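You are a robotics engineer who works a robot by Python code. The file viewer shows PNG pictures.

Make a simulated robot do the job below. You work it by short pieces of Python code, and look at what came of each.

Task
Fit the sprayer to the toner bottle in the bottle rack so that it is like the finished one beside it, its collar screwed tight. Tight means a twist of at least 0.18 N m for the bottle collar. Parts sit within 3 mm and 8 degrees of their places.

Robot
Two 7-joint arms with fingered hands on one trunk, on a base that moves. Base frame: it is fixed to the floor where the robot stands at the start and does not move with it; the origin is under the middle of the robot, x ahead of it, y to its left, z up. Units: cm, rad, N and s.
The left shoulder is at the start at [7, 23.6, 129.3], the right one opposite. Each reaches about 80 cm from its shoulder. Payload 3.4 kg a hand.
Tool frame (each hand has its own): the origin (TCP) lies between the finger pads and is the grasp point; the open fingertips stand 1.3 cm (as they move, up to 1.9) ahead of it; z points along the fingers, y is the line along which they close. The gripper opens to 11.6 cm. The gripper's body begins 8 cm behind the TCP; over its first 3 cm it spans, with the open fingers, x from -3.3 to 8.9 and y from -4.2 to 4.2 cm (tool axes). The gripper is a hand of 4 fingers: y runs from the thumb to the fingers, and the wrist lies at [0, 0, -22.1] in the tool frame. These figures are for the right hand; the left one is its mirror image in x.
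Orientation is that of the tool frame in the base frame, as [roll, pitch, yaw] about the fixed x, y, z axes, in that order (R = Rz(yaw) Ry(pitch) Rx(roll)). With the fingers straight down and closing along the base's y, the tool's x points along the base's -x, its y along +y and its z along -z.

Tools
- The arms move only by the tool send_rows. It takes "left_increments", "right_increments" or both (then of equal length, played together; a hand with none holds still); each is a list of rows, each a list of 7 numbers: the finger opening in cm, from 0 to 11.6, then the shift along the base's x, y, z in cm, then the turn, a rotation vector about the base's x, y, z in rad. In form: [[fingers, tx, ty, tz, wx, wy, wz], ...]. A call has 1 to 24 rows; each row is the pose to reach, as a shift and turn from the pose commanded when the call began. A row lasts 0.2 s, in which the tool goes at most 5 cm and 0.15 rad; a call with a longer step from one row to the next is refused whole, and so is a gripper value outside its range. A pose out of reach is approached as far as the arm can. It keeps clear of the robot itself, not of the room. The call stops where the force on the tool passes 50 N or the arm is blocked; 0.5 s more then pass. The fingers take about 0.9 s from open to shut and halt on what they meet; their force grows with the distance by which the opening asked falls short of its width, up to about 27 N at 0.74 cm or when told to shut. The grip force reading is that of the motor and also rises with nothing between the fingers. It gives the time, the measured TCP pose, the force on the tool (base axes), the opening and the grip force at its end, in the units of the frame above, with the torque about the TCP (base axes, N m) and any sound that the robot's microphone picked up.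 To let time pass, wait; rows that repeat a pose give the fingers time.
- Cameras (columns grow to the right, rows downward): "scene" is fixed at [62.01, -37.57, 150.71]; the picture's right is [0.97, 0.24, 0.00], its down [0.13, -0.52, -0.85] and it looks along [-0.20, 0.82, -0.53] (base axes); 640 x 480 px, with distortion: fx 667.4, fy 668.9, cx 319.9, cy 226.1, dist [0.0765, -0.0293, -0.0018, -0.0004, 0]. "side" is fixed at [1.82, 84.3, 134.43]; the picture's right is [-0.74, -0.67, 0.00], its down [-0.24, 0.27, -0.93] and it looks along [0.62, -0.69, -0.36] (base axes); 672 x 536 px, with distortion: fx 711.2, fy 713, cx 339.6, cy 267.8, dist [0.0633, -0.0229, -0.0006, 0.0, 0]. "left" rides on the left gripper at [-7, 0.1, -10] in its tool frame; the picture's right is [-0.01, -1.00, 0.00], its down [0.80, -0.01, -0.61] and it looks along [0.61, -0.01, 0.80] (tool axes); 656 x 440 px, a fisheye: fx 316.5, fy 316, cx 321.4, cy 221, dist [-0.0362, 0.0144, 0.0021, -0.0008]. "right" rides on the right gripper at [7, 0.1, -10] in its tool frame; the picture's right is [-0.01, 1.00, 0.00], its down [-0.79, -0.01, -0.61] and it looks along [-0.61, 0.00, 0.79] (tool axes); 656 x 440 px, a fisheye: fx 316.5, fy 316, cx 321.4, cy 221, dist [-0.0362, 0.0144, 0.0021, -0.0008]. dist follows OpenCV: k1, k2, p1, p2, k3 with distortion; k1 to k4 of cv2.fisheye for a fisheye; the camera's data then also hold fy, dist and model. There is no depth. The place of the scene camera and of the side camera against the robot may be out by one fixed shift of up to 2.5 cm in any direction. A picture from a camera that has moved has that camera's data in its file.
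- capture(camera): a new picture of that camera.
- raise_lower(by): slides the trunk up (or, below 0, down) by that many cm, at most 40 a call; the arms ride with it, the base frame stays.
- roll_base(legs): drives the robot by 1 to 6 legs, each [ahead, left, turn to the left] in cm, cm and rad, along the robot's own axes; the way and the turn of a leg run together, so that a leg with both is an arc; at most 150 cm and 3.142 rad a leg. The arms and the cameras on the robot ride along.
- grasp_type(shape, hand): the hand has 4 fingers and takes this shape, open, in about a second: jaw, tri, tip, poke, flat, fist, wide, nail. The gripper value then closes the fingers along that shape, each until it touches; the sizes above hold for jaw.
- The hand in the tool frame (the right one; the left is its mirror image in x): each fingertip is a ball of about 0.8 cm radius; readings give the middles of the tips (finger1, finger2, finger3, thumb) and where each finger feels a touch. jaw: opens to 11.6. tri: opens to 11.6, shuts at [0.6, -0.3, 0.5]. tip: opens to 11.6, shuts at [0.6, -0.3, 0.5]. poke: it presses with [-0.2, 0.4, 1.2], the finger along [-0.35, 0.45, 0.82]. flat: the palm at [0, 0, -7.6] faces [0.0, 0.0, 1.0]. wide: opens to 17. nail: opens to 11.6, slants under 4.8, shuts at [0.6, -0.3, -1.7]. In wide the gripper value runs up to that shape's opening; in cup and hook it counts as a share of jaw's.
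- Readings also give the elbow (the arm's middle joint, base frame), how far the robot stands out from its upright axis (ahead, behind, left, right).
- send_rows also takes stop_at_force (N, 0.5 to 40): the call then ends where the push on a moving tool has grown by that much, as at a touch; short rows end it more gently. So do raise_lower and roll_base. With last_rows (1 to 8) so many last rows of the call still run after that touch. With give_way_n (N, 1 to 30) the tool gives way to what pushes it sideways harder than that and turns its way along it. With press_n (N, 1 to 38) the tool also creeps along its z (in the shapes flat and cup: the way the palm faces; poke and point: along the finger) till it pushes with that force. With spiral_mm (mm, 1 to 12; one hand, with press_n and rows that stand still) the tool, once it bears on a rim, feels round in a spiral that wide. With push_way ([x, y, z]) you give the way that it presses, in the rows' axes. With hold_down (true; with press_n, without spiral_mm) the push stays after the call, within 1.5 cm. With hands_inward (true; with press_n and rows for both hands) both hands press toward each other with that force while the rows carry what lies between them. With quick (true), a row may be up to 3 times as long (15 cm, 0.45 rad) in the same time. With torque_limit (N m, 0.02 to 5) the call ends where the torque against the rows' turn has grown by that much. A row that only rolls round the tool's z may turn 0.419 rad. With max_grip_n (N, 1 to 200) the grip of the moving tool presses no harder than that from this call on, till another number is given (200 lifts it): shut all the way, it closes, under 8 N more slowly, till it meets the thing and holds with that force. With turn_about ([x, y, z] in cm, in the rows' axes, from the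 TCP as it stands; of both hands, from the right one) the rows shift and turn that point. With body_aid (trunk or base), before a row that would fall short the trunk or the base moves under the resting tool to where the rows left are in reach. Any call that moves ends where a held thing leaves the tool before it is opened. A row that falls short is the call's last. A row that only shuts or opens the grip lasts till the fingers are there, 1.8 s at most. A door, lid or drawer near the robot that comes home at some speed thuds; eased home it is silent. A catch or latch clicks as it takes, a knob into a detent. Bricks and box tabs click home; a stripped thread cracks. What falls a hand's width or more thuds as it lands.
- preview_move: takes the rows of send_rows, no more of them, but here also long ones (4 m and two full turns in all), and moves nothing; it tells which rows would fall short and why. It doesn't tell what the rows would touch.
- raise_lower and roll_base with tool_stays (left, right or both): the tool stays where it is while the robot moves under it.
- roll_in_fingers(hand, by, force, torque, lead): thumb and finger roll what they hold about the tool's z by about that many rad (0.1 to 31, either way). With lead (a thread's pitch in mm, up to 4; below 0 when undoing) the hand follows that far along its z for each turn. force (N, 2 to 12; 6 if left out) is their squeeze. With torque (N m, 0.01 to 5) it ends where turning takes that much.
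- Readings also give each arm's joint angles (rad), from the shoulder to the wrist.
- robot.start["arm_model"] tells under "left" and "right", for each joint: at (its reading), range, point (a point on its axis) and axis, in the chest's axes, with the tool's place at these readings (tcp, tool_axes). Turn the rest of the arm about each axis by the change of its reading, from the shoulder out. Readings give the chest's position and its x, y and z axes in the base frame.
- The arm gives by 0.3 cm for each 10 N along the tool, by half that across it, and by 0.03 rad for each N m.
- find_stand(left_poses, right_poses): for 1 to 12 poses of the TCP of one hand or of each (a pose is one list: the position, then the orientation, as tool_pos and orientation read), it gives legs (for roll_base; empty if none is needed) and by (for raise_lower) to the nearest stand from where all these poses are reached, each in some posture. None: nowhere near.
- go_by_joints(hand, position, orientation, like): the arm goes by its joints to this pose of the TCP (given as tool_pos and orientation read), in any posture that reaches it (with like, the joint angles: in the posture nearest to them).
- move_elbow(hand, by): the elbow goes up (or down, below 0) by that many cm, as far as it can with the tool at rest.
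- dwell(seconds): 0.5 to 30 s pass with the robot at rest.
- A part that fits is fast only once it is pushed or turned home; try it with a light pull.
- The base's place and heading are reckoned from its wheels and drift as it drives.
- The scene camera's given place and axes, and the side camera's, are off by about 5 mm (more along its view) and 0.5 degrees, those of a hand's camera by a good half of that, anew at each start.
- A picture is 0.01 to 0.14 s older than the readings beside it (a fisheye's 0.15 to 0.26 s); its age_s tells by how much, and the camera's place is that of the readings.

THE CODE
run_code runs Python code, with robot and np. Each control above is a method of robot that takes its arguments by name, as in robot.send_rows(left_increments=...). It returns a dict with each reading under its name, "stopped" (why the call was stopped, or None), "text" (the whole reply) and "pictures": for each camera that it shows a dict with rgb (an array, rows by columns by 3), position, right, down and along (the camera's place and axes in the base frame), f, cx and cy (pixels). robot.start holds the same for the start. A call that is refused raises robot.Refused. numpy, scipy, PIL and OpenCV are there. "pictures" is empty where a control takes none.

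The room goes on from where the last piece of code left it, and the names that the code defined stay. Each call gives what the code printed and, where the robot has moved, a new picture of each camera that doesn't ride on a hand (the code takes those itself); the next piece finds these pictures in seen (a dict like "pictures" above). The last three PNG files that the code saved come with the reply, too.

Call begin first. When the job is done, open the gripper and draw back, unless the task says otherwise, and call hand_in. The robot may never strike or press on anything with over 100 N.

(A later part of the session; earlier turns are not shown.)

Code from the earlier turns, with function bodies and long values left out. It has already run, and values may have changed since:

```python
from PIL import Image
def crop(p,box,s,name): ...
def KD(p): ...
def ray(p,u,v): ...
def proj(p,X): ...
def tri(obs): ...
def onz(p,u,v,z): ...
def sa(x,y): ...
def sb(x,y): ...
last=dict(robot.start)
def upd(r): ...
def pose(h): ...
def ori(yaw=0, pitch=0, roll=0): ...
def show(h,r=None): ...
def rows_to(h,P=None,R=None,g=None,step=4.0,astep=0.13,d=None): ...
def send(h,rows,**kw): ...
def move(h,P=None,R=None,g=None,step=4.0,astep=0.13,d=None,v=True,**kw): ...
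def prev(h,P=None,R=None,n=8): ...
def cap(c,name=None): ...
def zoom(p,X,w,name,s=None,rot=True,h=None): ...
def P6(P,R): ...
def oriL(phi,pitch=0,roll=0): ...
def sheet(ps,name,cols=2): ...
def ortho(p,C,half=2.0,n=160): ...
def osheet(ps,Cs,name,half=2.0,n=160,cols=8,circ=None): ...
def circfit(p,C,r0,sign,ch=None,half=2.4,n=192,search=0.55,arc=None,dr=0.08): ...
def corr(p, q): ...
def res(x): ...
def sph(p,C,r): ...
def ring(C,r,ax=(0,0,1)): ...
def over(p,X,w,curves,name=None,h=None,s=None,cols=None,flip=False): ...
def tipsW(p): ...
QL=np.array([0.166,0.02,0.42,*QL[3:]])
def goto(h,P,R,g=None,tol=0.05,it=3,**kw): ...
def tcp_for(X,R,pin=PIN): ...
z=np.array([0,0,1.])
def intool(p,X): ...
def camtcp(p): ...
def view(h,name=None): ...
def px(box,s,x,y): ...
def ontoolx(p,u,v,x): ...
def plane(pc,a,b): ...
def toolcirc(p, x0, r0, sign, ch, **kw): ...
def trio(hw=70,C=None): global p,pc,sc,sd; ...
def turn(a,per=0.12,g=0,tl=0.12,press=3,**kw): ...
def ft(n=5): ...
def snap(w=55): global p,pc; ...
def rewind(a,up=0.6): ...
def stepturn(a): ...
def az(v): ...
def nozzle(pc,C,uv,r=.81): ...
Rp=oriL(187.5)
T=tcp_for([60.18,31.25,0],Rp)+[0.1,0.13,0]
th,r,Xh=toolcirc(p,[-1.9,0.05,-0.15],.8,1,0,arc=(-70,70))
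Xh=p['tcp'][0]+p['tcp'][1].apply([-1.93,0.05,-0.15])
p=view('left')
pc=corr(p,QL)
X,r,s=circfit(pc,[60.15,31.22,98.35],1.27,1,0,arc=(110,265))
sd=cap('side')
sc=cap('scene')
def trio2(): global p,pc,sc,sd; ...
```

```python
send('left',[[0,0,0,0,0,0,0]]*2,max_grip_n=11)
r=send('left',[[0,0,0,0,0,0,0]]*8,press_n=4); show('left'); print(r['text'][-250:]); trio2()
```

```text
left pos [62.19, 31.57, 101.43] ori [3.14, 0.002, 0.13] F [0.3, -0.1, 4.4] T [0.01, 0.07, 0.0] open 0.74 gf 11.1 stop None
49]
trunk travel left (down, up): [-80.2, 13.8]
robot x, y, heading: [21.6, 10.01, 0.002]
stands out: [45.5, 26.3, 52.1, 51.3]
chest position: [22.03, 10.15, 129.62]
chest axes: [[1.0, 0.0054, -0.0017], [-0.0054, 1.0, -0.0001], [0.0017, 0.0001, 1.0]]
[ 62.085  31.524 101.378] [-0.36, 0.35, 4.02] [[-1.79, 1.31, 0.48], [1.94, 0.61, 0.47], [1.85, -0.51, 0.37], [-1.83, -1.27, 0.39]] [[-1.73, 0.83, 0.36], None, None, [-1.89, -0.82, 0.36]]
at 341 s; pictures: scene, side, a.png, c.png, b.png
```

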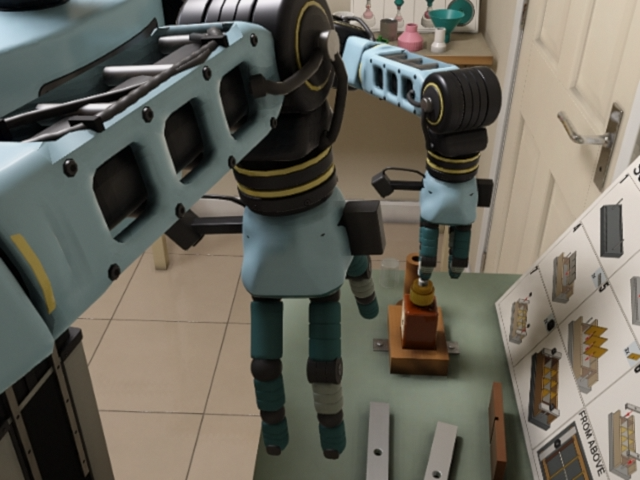

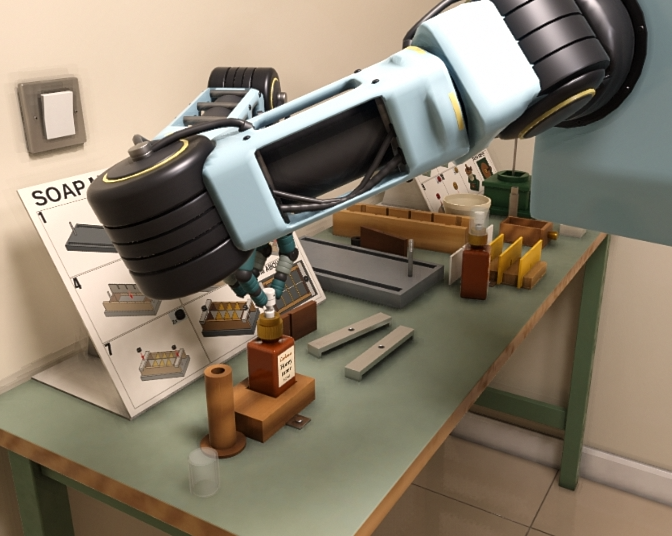

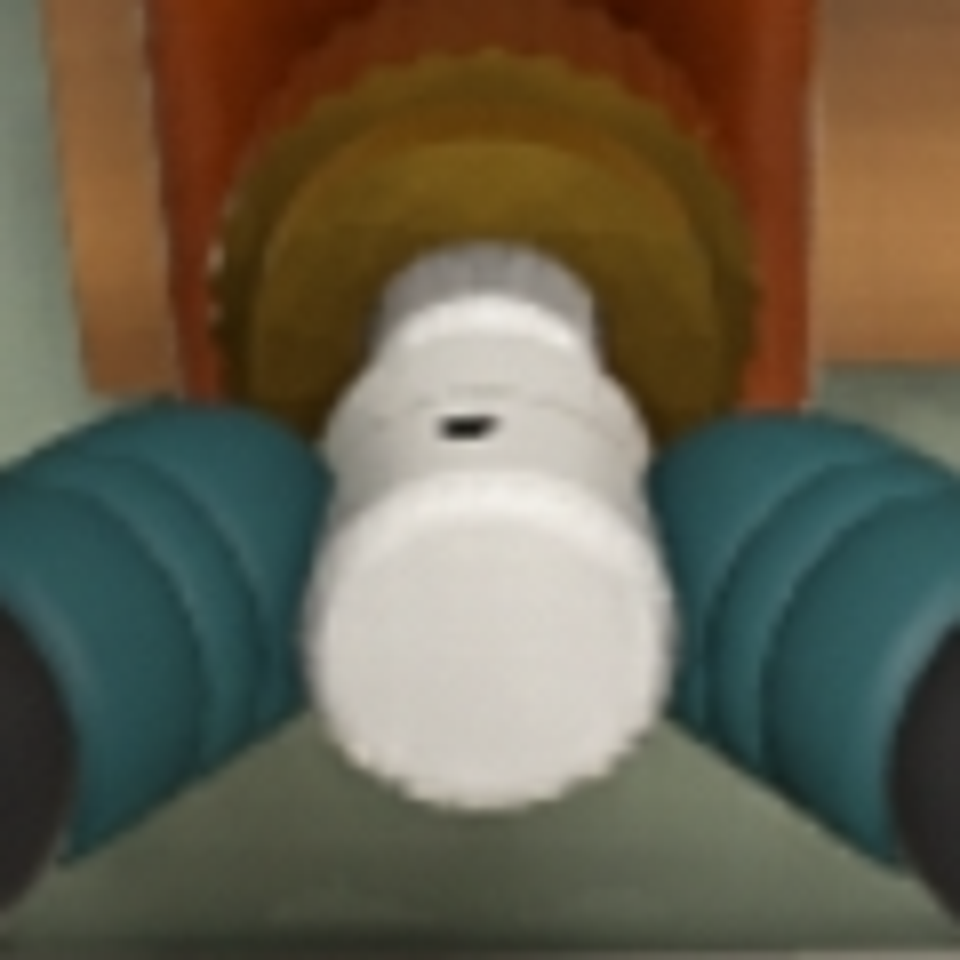

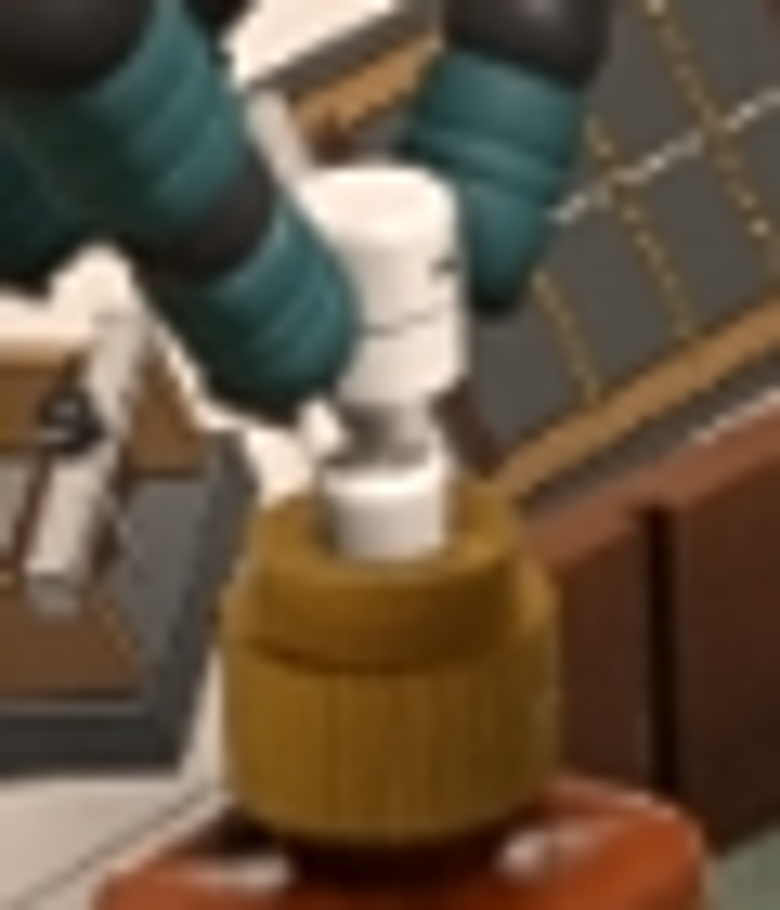

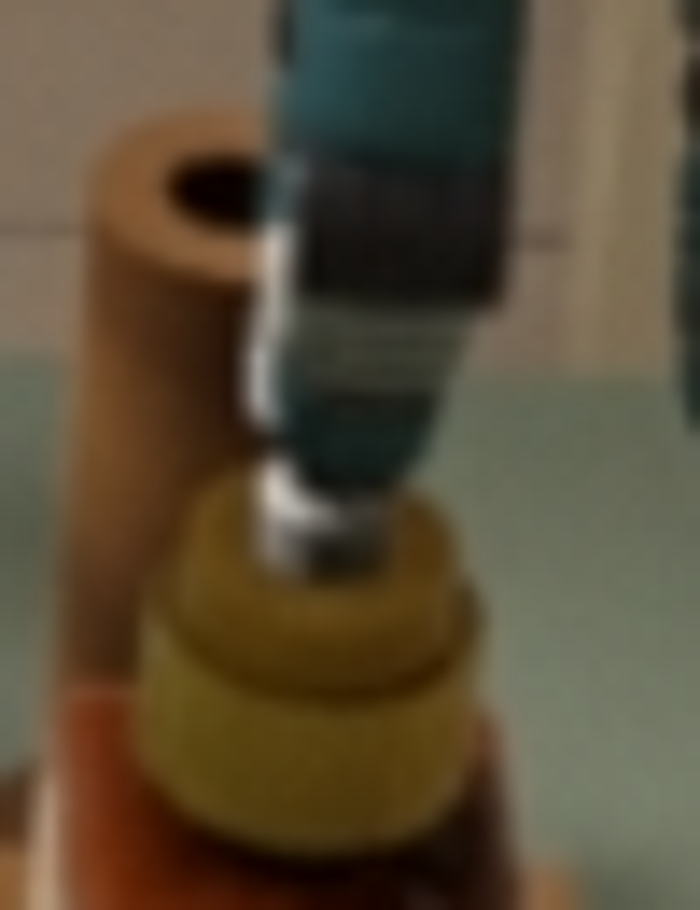

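```python
send('left',[[0,0,0,0,0,0,0]]*2,max_grip_n=18)
r=send('left',[[0,0,0,0,0,0,0]]*8,press_n=8); show('left'); print([l for l in r['text'].split('\n') if ':' not in l or 'sound' in l or 'heard' in l]); trio2()
```

```text
left pos [62.16, 31.59, 101.23] ori [3.14, 0.003, 0.13] F [-0.2, 0.7, 7.4] T [0.02, 0.11, -0.01] open 0.83 gf 18.0 stop None
[]
[ 62.09   31.58  101.222] [-0.16, 0.79, 7.67] [[-1.79, 1.31, 0.48], [1.93, 0.45, 0.42], [1.86, -0.55, 0.3], [-1.8, -1.24, 0.36]] [[-1.78, 0.8, 0.44], None, None, [-1.8, -0.83, 0.33]]
at 344 s; pictures: scene, side, a.png, c.png, b.png
```

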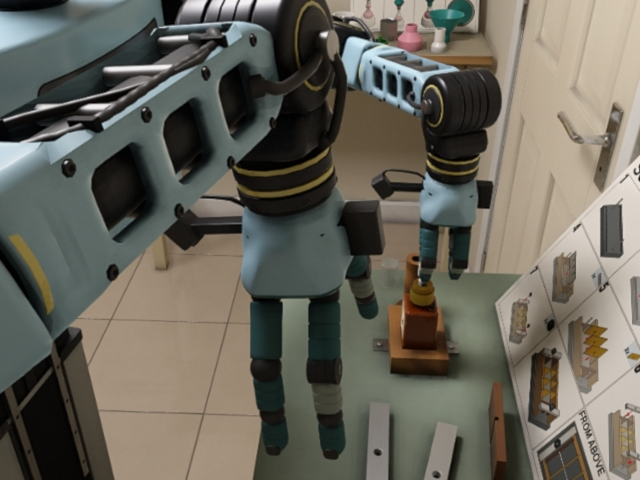

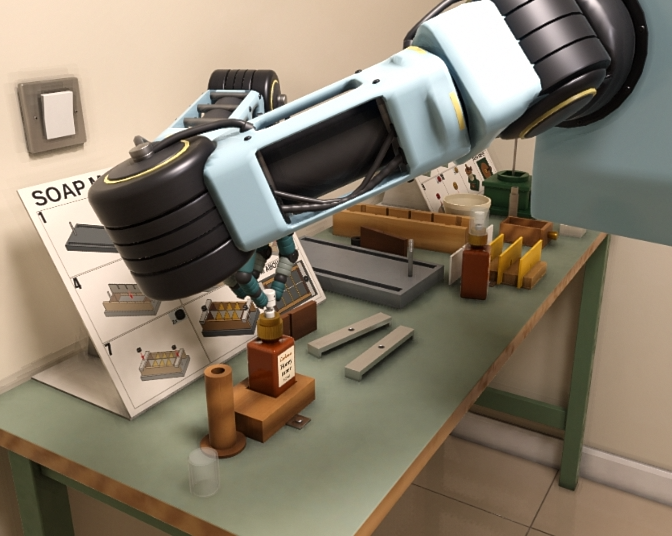

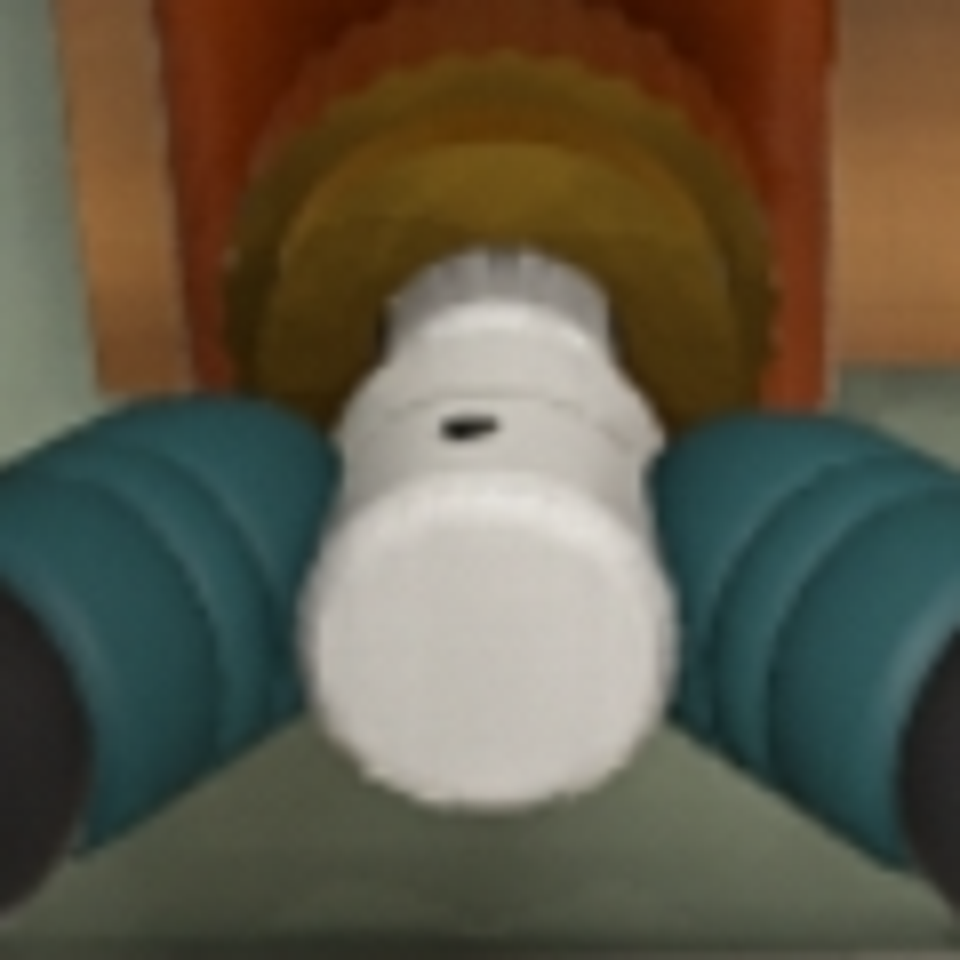

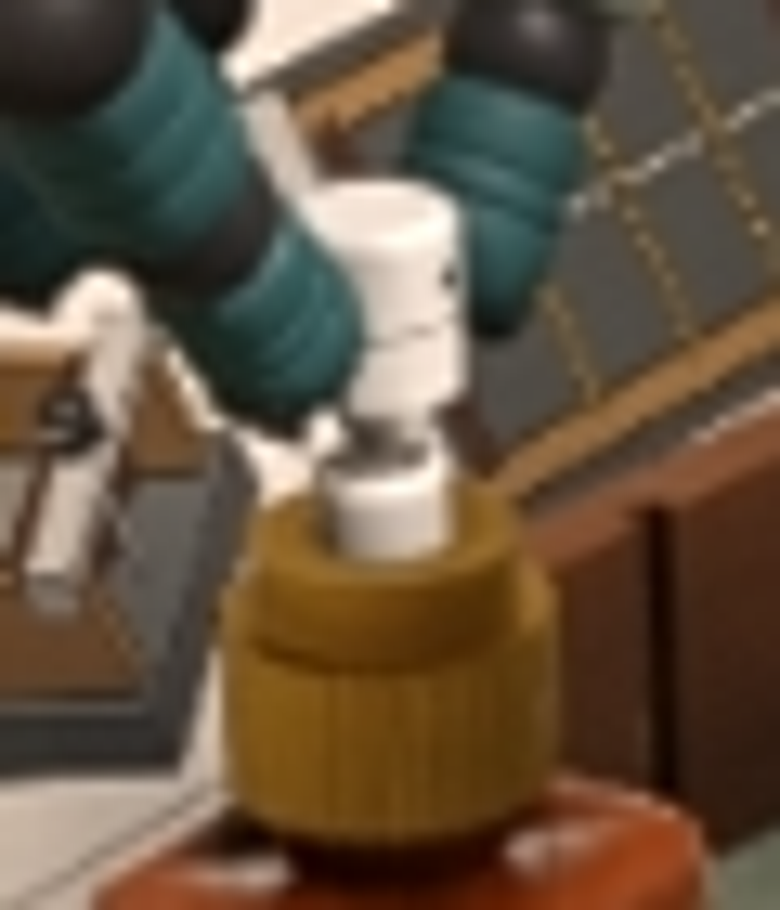

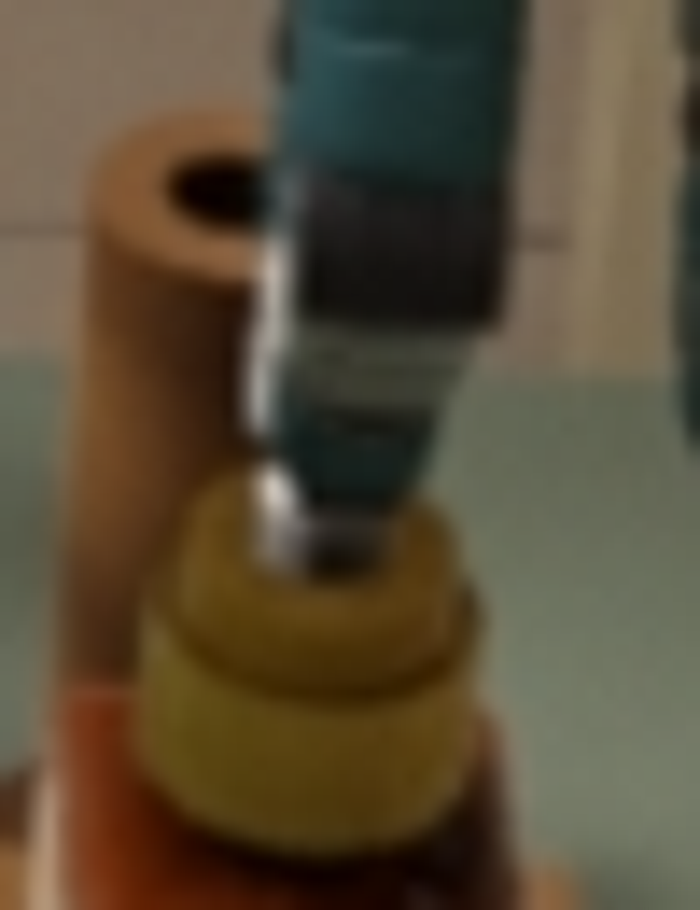

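```python
send('left',[[0,0,0,0,0,0,0]]*1,max_grip_n=24)
r=send('left',[[0,0,0,0,0,0,0]]*8,press_n=13); show('left'); print([l for l in r['text'].split('\n') if not l.startswith(('left','right','chest','trunk','robot','stands'))]); trio2()
```

```text
left pos [62.23, 31.45, 100.71] ori [3.141, 0.003, 0.13] F [0.2, 2.0, 10.1] T [-0.03, 0.16, -0.04] open 0.84 gf 24.2 stop None
['clock: 346.5', 'heard: snap']
[ 62.061  31.516 100.738] [0.23, 1.58, 10.52] [[-1.79, 1.31, 0.48], [1.93, 0.45, 0.42], [1.86, -0.55, 0.3], [-1.8, -1.24, 0.36]] [[-1.77, 0.79, 0.42], None, None, [-1.87, -0.8, 0.43]]
at 347 s; pictures: scene, side, a.png, c.png, b.png
```

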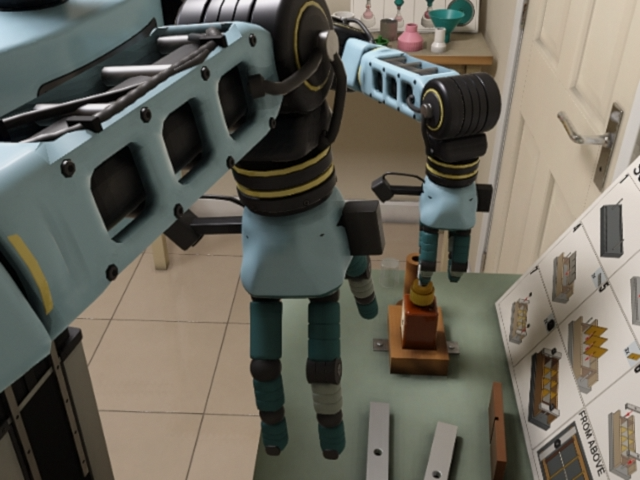

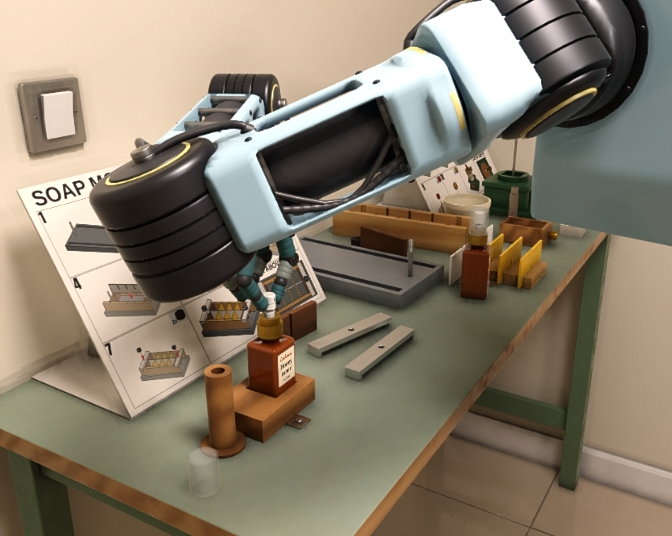

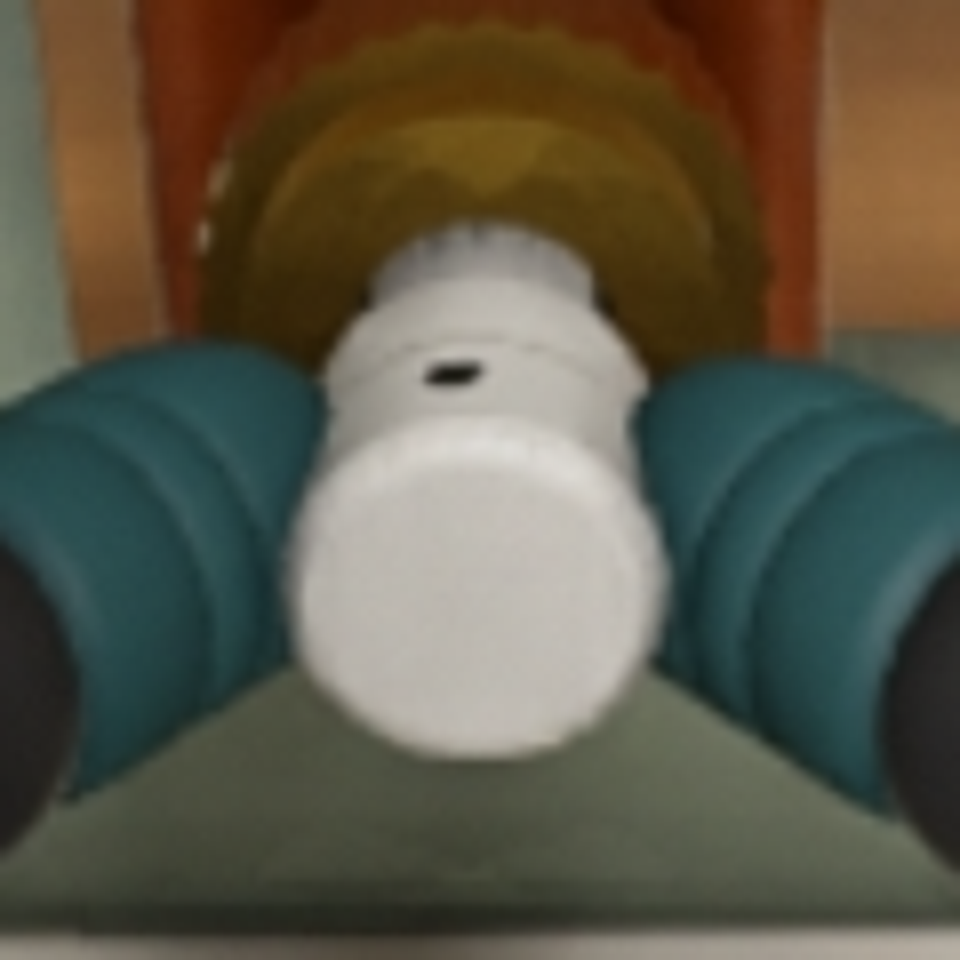

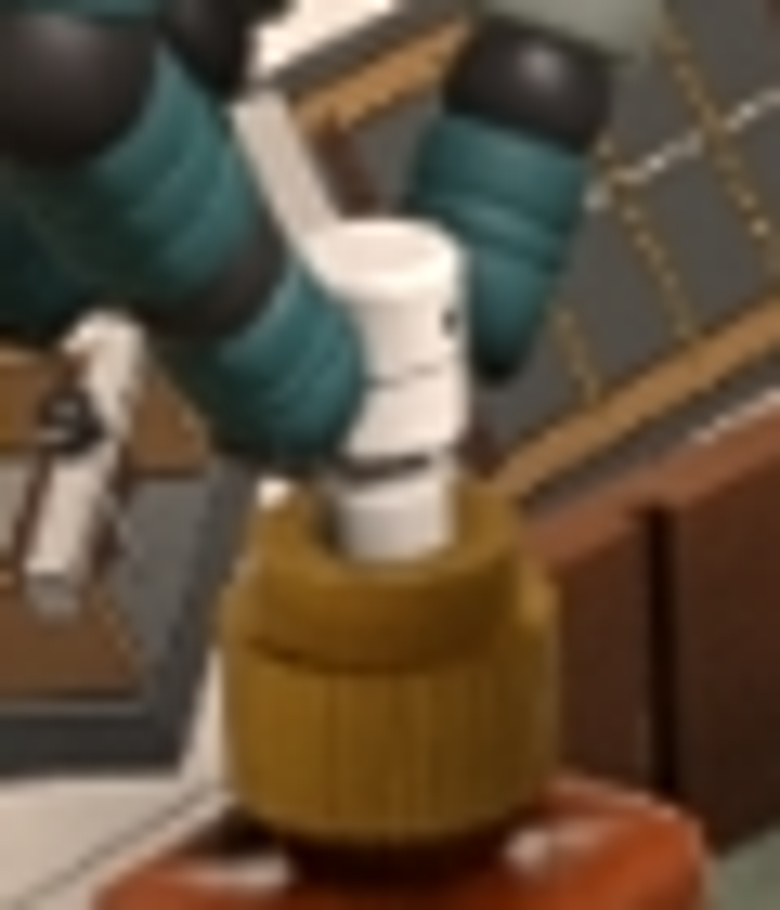

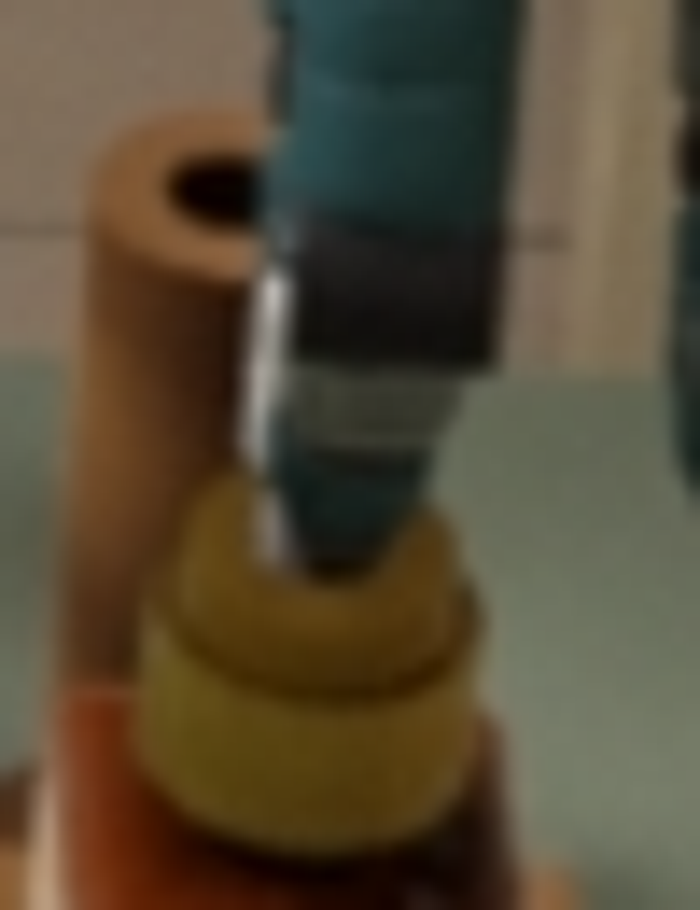

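```python
move('left',d=[0,-0.02,0.3],step=0.15); ft(2)
send('left',[[1.2,0,0,0,0,0,0],[2.0,0,0,0,0,0,0],[3.4,0,0,0,0,0,0],[3.4,0,0,0,0,0,0]])
p=view('left'); pc=corr(p,QL); i1=over(pc,[60.2,31.23,99.5],60,[],s=6)
move('left',d=[0,0,3.5],step=1)
move('left',[56,30.8,104],oriL(188,18),g=6)
p=view('left'); pc=corr(p,QL); Q1=p
X,r,s=circfit(pc,[60.15,31.22,98.35],1.27,1,0,arc=(110,265)); print(X,r)
i2=over(pc,X+z*1,45,[ring(X,1.27),ring(X+z*2.75,.81),ring(X+z*1.1,.81)],s=8); print(proj(pc,X+z))
Image.fromarray(np.hstack([i1,i2])).save('a.png')
sd=cap('side'); crop(sd,(240,275,300,345),13,'c.png'); sc=cap('scene'); crop(sc,(400,245,450,310),14,'b.png')
```

```text
left pos [62.23, 31.45, 100.72] ori [-3.14, 0.004, 0.13] F [-0.4, 1.3, 6.7] T [-0.02, 0.13, -0.04] open 0.84 gf 23.8 stop None
F [-0.345  0.59   5.025] T [-0.01   0.095 -0.015] +- [0.014 0.004 0.025]
left pos [62.12, 31.46, 104.18] ori [3.14, -0.001, 0.13] F [0.0, -0.3, 0.3] T [0.0, -0.01, -0.02] open 3.31 gf 0.1 stop None
left pos [57.12, 30.96, 103.97] ori [-3.14, -0.256, 0.143] F [-0.2, -0.1, -0.8] T [-0.05, 0.04, 0.0] open 5.93 gf 0.1 stop None
[60.426 31.196 98.35 ] 1.2934925756468154
[[319.169 185.539]]
at 355 s; pictures: scene, side, a.png, c.png, b.png
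```

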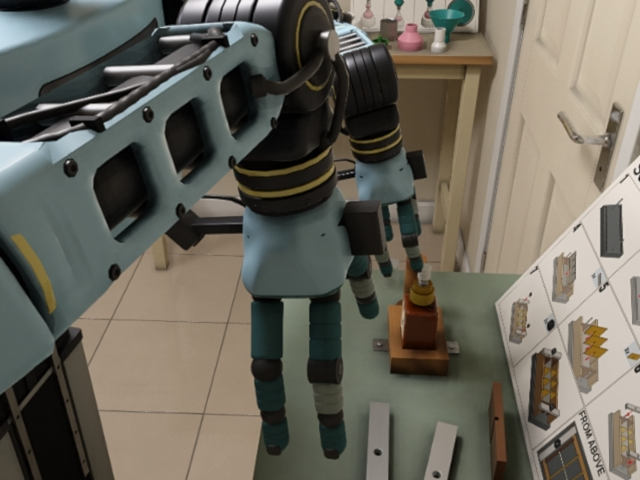

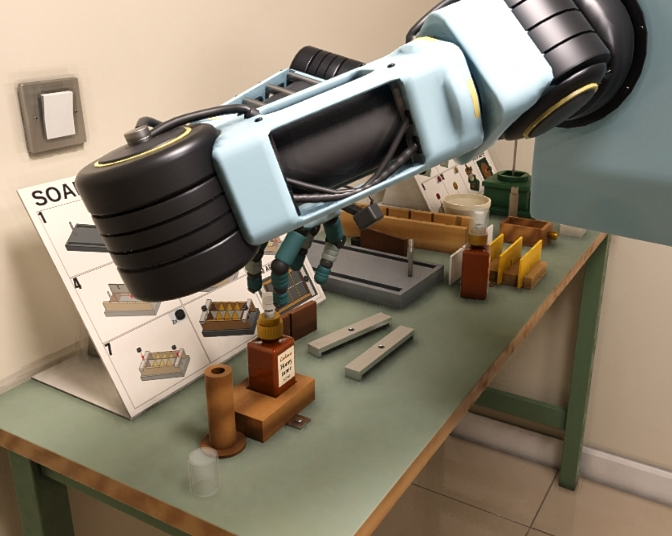

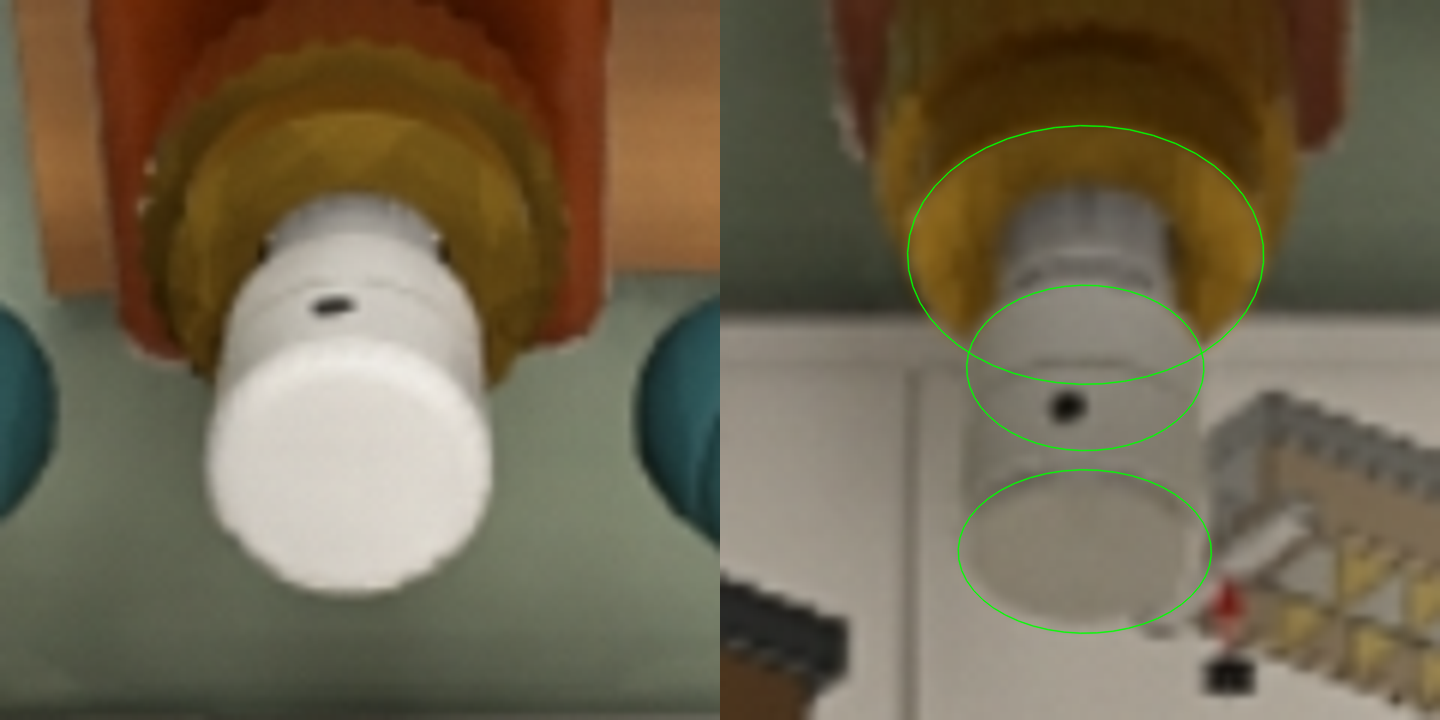

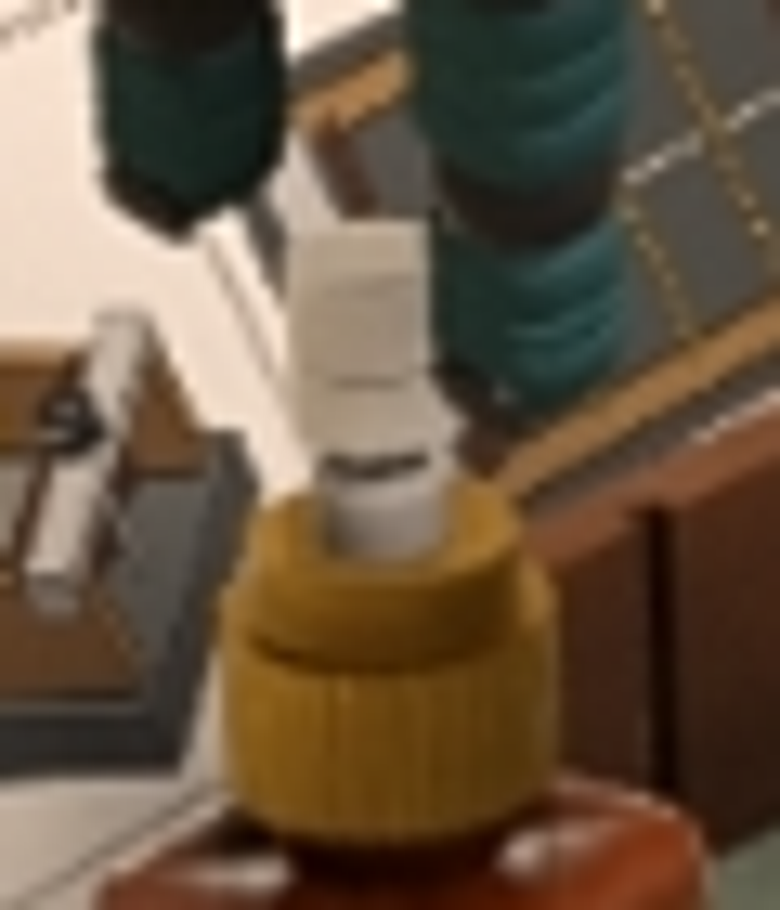

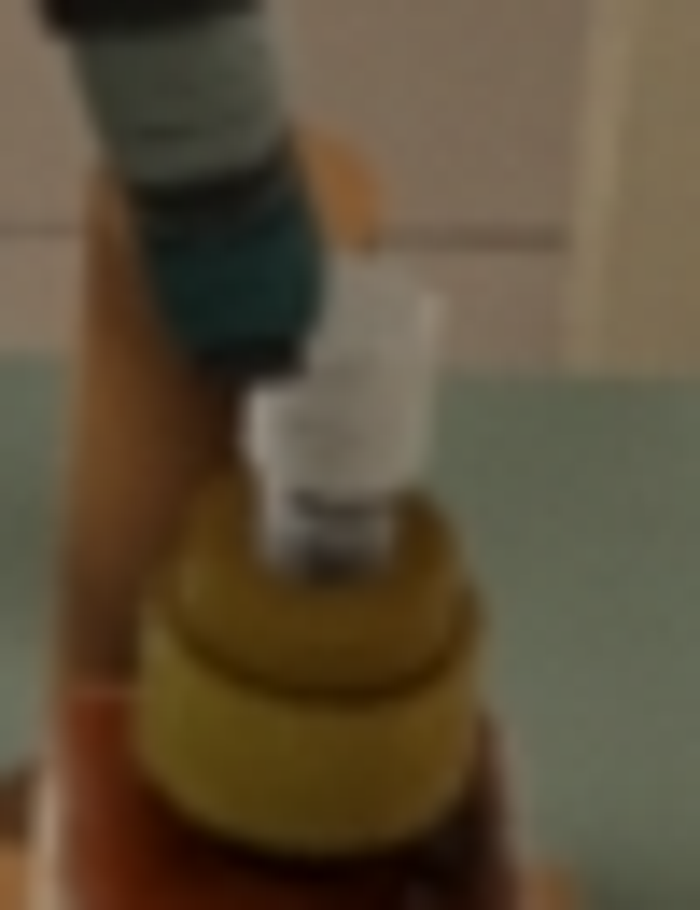

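```python
move('left',[54,38,108],oriL(170,0))
print(prev('right',[59.5,-19,108],ori(90,12)))
```

```text
left pos [54.15, 37.94, 107.98] ori [3.14, -0.003, -0.176] F [-0.2, 0.5, -0.2] T [0.03, -0.01, 0.0] open 5.92 gf 0.0 stop None
every row is in reach
right fingertips at the last pose, as now bent (base frame): [[53.0, -20.8, 107.0], [53.0, -17.1, 107.8], [66.2, -17.1, 107.8], [66.2, -20.8, 107.0]]
at 356 s; pictures: scene, side
```

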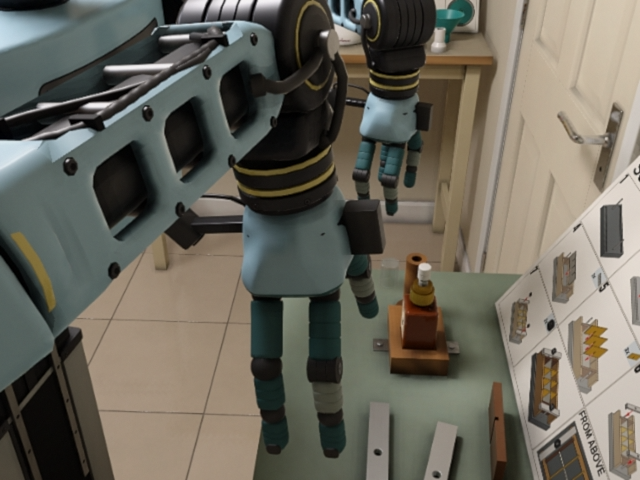

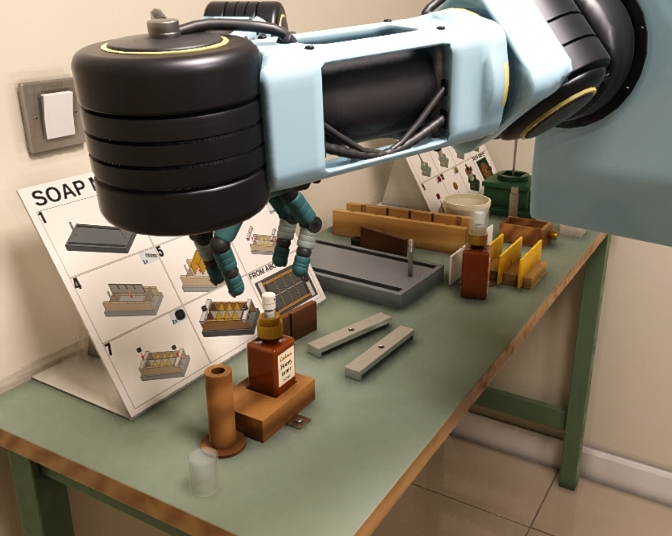

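```python
move('right',[59.5,-19,112],ori(90,12))
move('right',[62,-21,105],ori(95,18),step=2)
G1=view('right','b.png'); print(last['right_joint angles'])
Xf,r,s=circfit(G1,[59.8,-15.8,100.7],.8,1,0); print(Xf,r)
print(zoom(G1,Xf-z*4,90,'a.png'))
```

```text
right pos [59.63, -19.15, 111.97] ori [3.136, 0.213, -1.571] F [0.2, 0.5, -0.9] T [-0.02, 0.0, -0.02] open 11.58 gf 0.1 stop None
right pos [61.95, -20.87, 105.0] ori [-3.14, 0.312, -1.484] F [0.1, 0.5, 0.4] T [0.0, -0.01, 0.0] open 11.58 gf 0.0 stop None
[1.576, 1.466, -1.682, 1.983, 1.815, -1.342, -2.751]
[ 60.218 -15.228 100.7  ] 0.7594847933935259
a.png box (250, 75, 430, 255) s 5.0
((250, 75, 430, 255), 5.0)
at 361 s; pictures: scene, side, b.png, a.png
```

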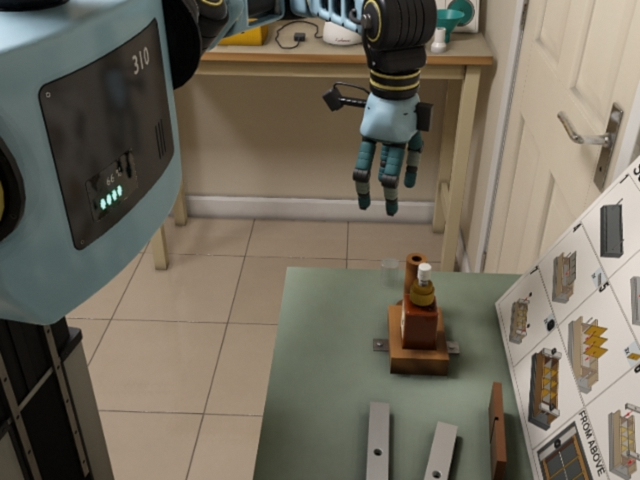

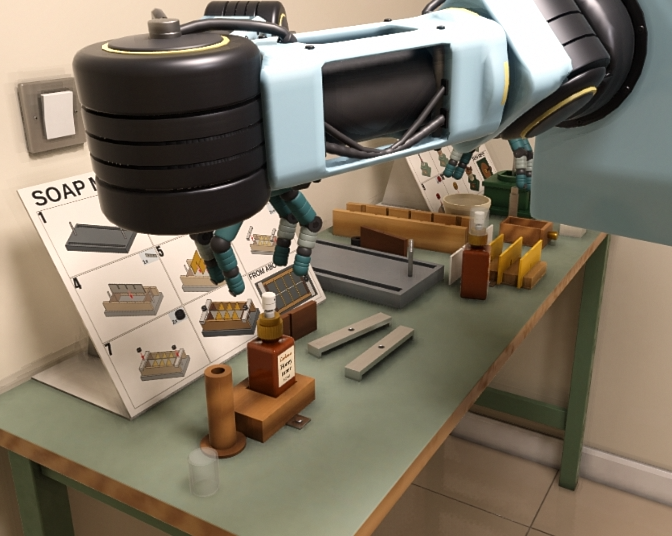

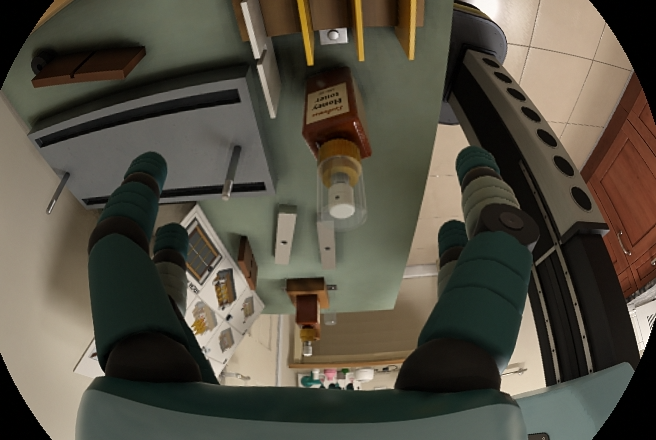

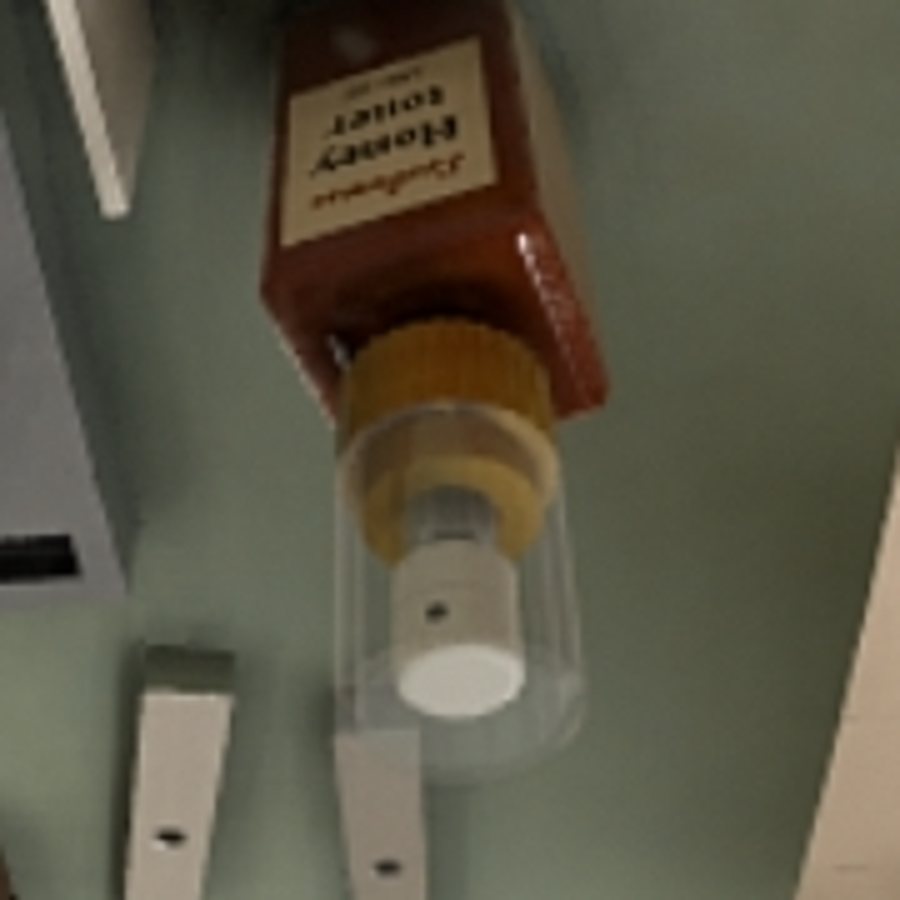

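```python
b=(250,75)
for zz,a1,a2 in [(93.8,(496,181),(282,247)),(90,(477,36),(290,97))]:
    A=onz(G1,*px(b,5,*a1),zz);B=onz(G1,*px(b,5,*a2),zz); print('finished label normal',az(A-B)+90)
print('cam az',az(G1['position']-Xf),'nozzle',nozzle(G1,Xf,px(b,5,436,611),.79),az(G1['position']-Xf)+17.9)
pc=corr(Q1,QL); print('mine cam az',az(pc['position']-np.array([60.2,31.22,0])))
print(zoom(pc,[59,31.2,95],70,'a.png'))
move('right',[56,-19,114],ori(60,12)); move('right',[50,-14,120],ori(0,10))
```

```text
finished label normal 296.2500683592989
finished label normal 296.39596540871855
cam az 278.93321648038375 nozzle (np.float64(298.058207288586), np.float64(-0.5192896996516936)) 296.8332164803837
mine cam az 188.5273522257491
a.png box (253, 50, 393, 190) s 6.428571428571429
((253, 50, 393, 190), 6.428571428571429)
right pos [56.14, -19.39, 113.98] ori [-3.131, 0.21, -2.094] F [-0.3, -0.4, 0.0] T [0.03, 0.0, -0.01] open 11.58 gf 0.0 stop None
right pos [53.4, -16.62, 116.79] ori [3.131, 0.193, -2.56] F [0.5, 0.4, -0.5] T [0.0, 0.0, 0.0] open 11.58 gf 0.1 stop None
at 364 s; pictures: scene, side, a.png
```

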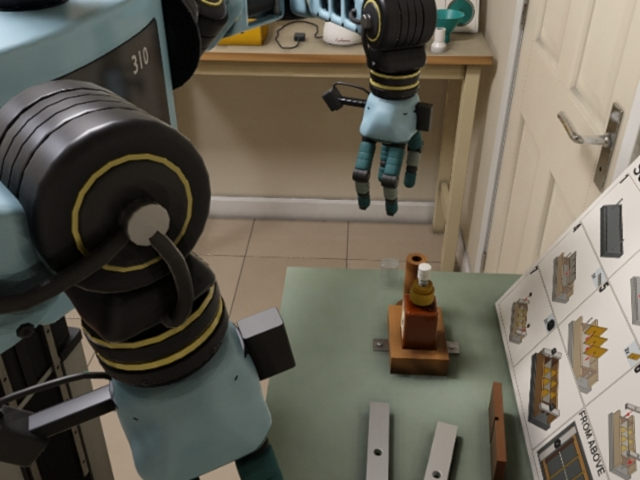

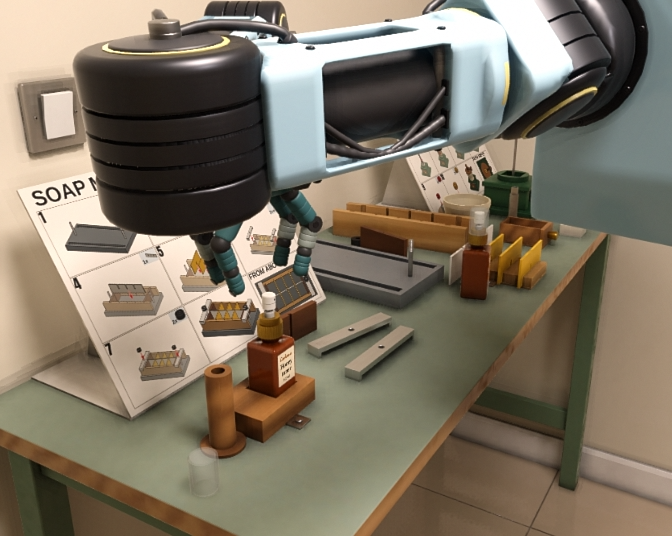

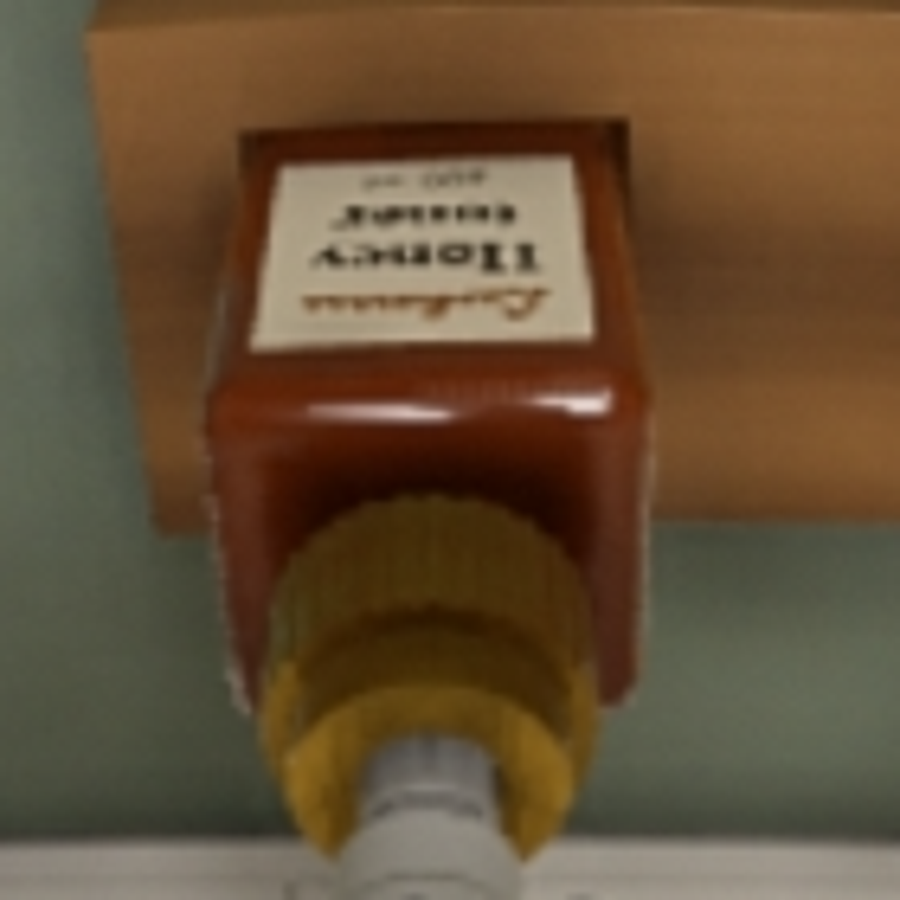

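```python
b=(253,50);s_=6.428571
A=onz(pc,*px(b,s_,593,339),94.1);B=onz(pc,*px(b,s_,251,351),94.1); print('my label normal',az(A-B)+90)
Rp=oriL(188)
T=tcp_for([60.2,31.23,0],Rp)+[0.1,0.13,0]
move('left',[T[0],T[1],105],Rp,g=3.2,step=2.5)
move('left',[T[0],T[1],103.2],Rp,step=1)
p=view('left'); pc=corr(p,QL); X,r,s=circfit(pc,[60.2,31.23,101.1],.8,1,0,arc=(-70,70)); X,r,s=circfit(pc,[60.2,31.23,98.35],1.27,1,0,arc=(110,265)); t=intool(p,X); print(X,r,t)
move('left',d=pose('left')[1].apply([t[0]+1.88,t[1]-0.07,0])+[0,0,100.8-p['tcp'][0][2]],step=0.5,stop_at_force=3)
p=view('left'); pc=corr(p,QL); X,r,s=circfit(pc,[60.2,31.23,98.35],1.27,1,0,arc=(110,265)); t=intool(p,X); print(X,r,t)
over(pc,[60.2,31.23,99.5],70,[sph(pc,t,.8) for t in tipsW(p)],'a.png',s=6)
```

```text
my label normal 190.81187677525244
left pos [62.28, 31.61, 104.83] ori [-3.138, 0.001, 0.142] F [0.3, 0.2, 0.0] T [0.0, 0.02, -0.03] open 3.24 gf 0.1 stop None
left pos [62.08, 31.57, 103.29] ori [3.137, -0.001, 0.134] F [-0.3, 0.2, 0.4] T [0.0, 0.03, 0.0] open 3.24 gf 0.0 stop None
[60.232 31.227 98.35 ] 1.266433337387518 [-1.858  0.043  4.949]
left pos [62.18, 31.57, 100.89] ori [3.137, -0.001, 0.134] F [0.5, 0.2, 1.4] T [0.02, 0.07, -0.01] open 3.24 gf 0.1 stop None
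[60.149 31.099 98.35 ] 1.2659719838685473 [-1.892  0.11   2.516]
at 370 s; pictures: scene, side, a.png
```

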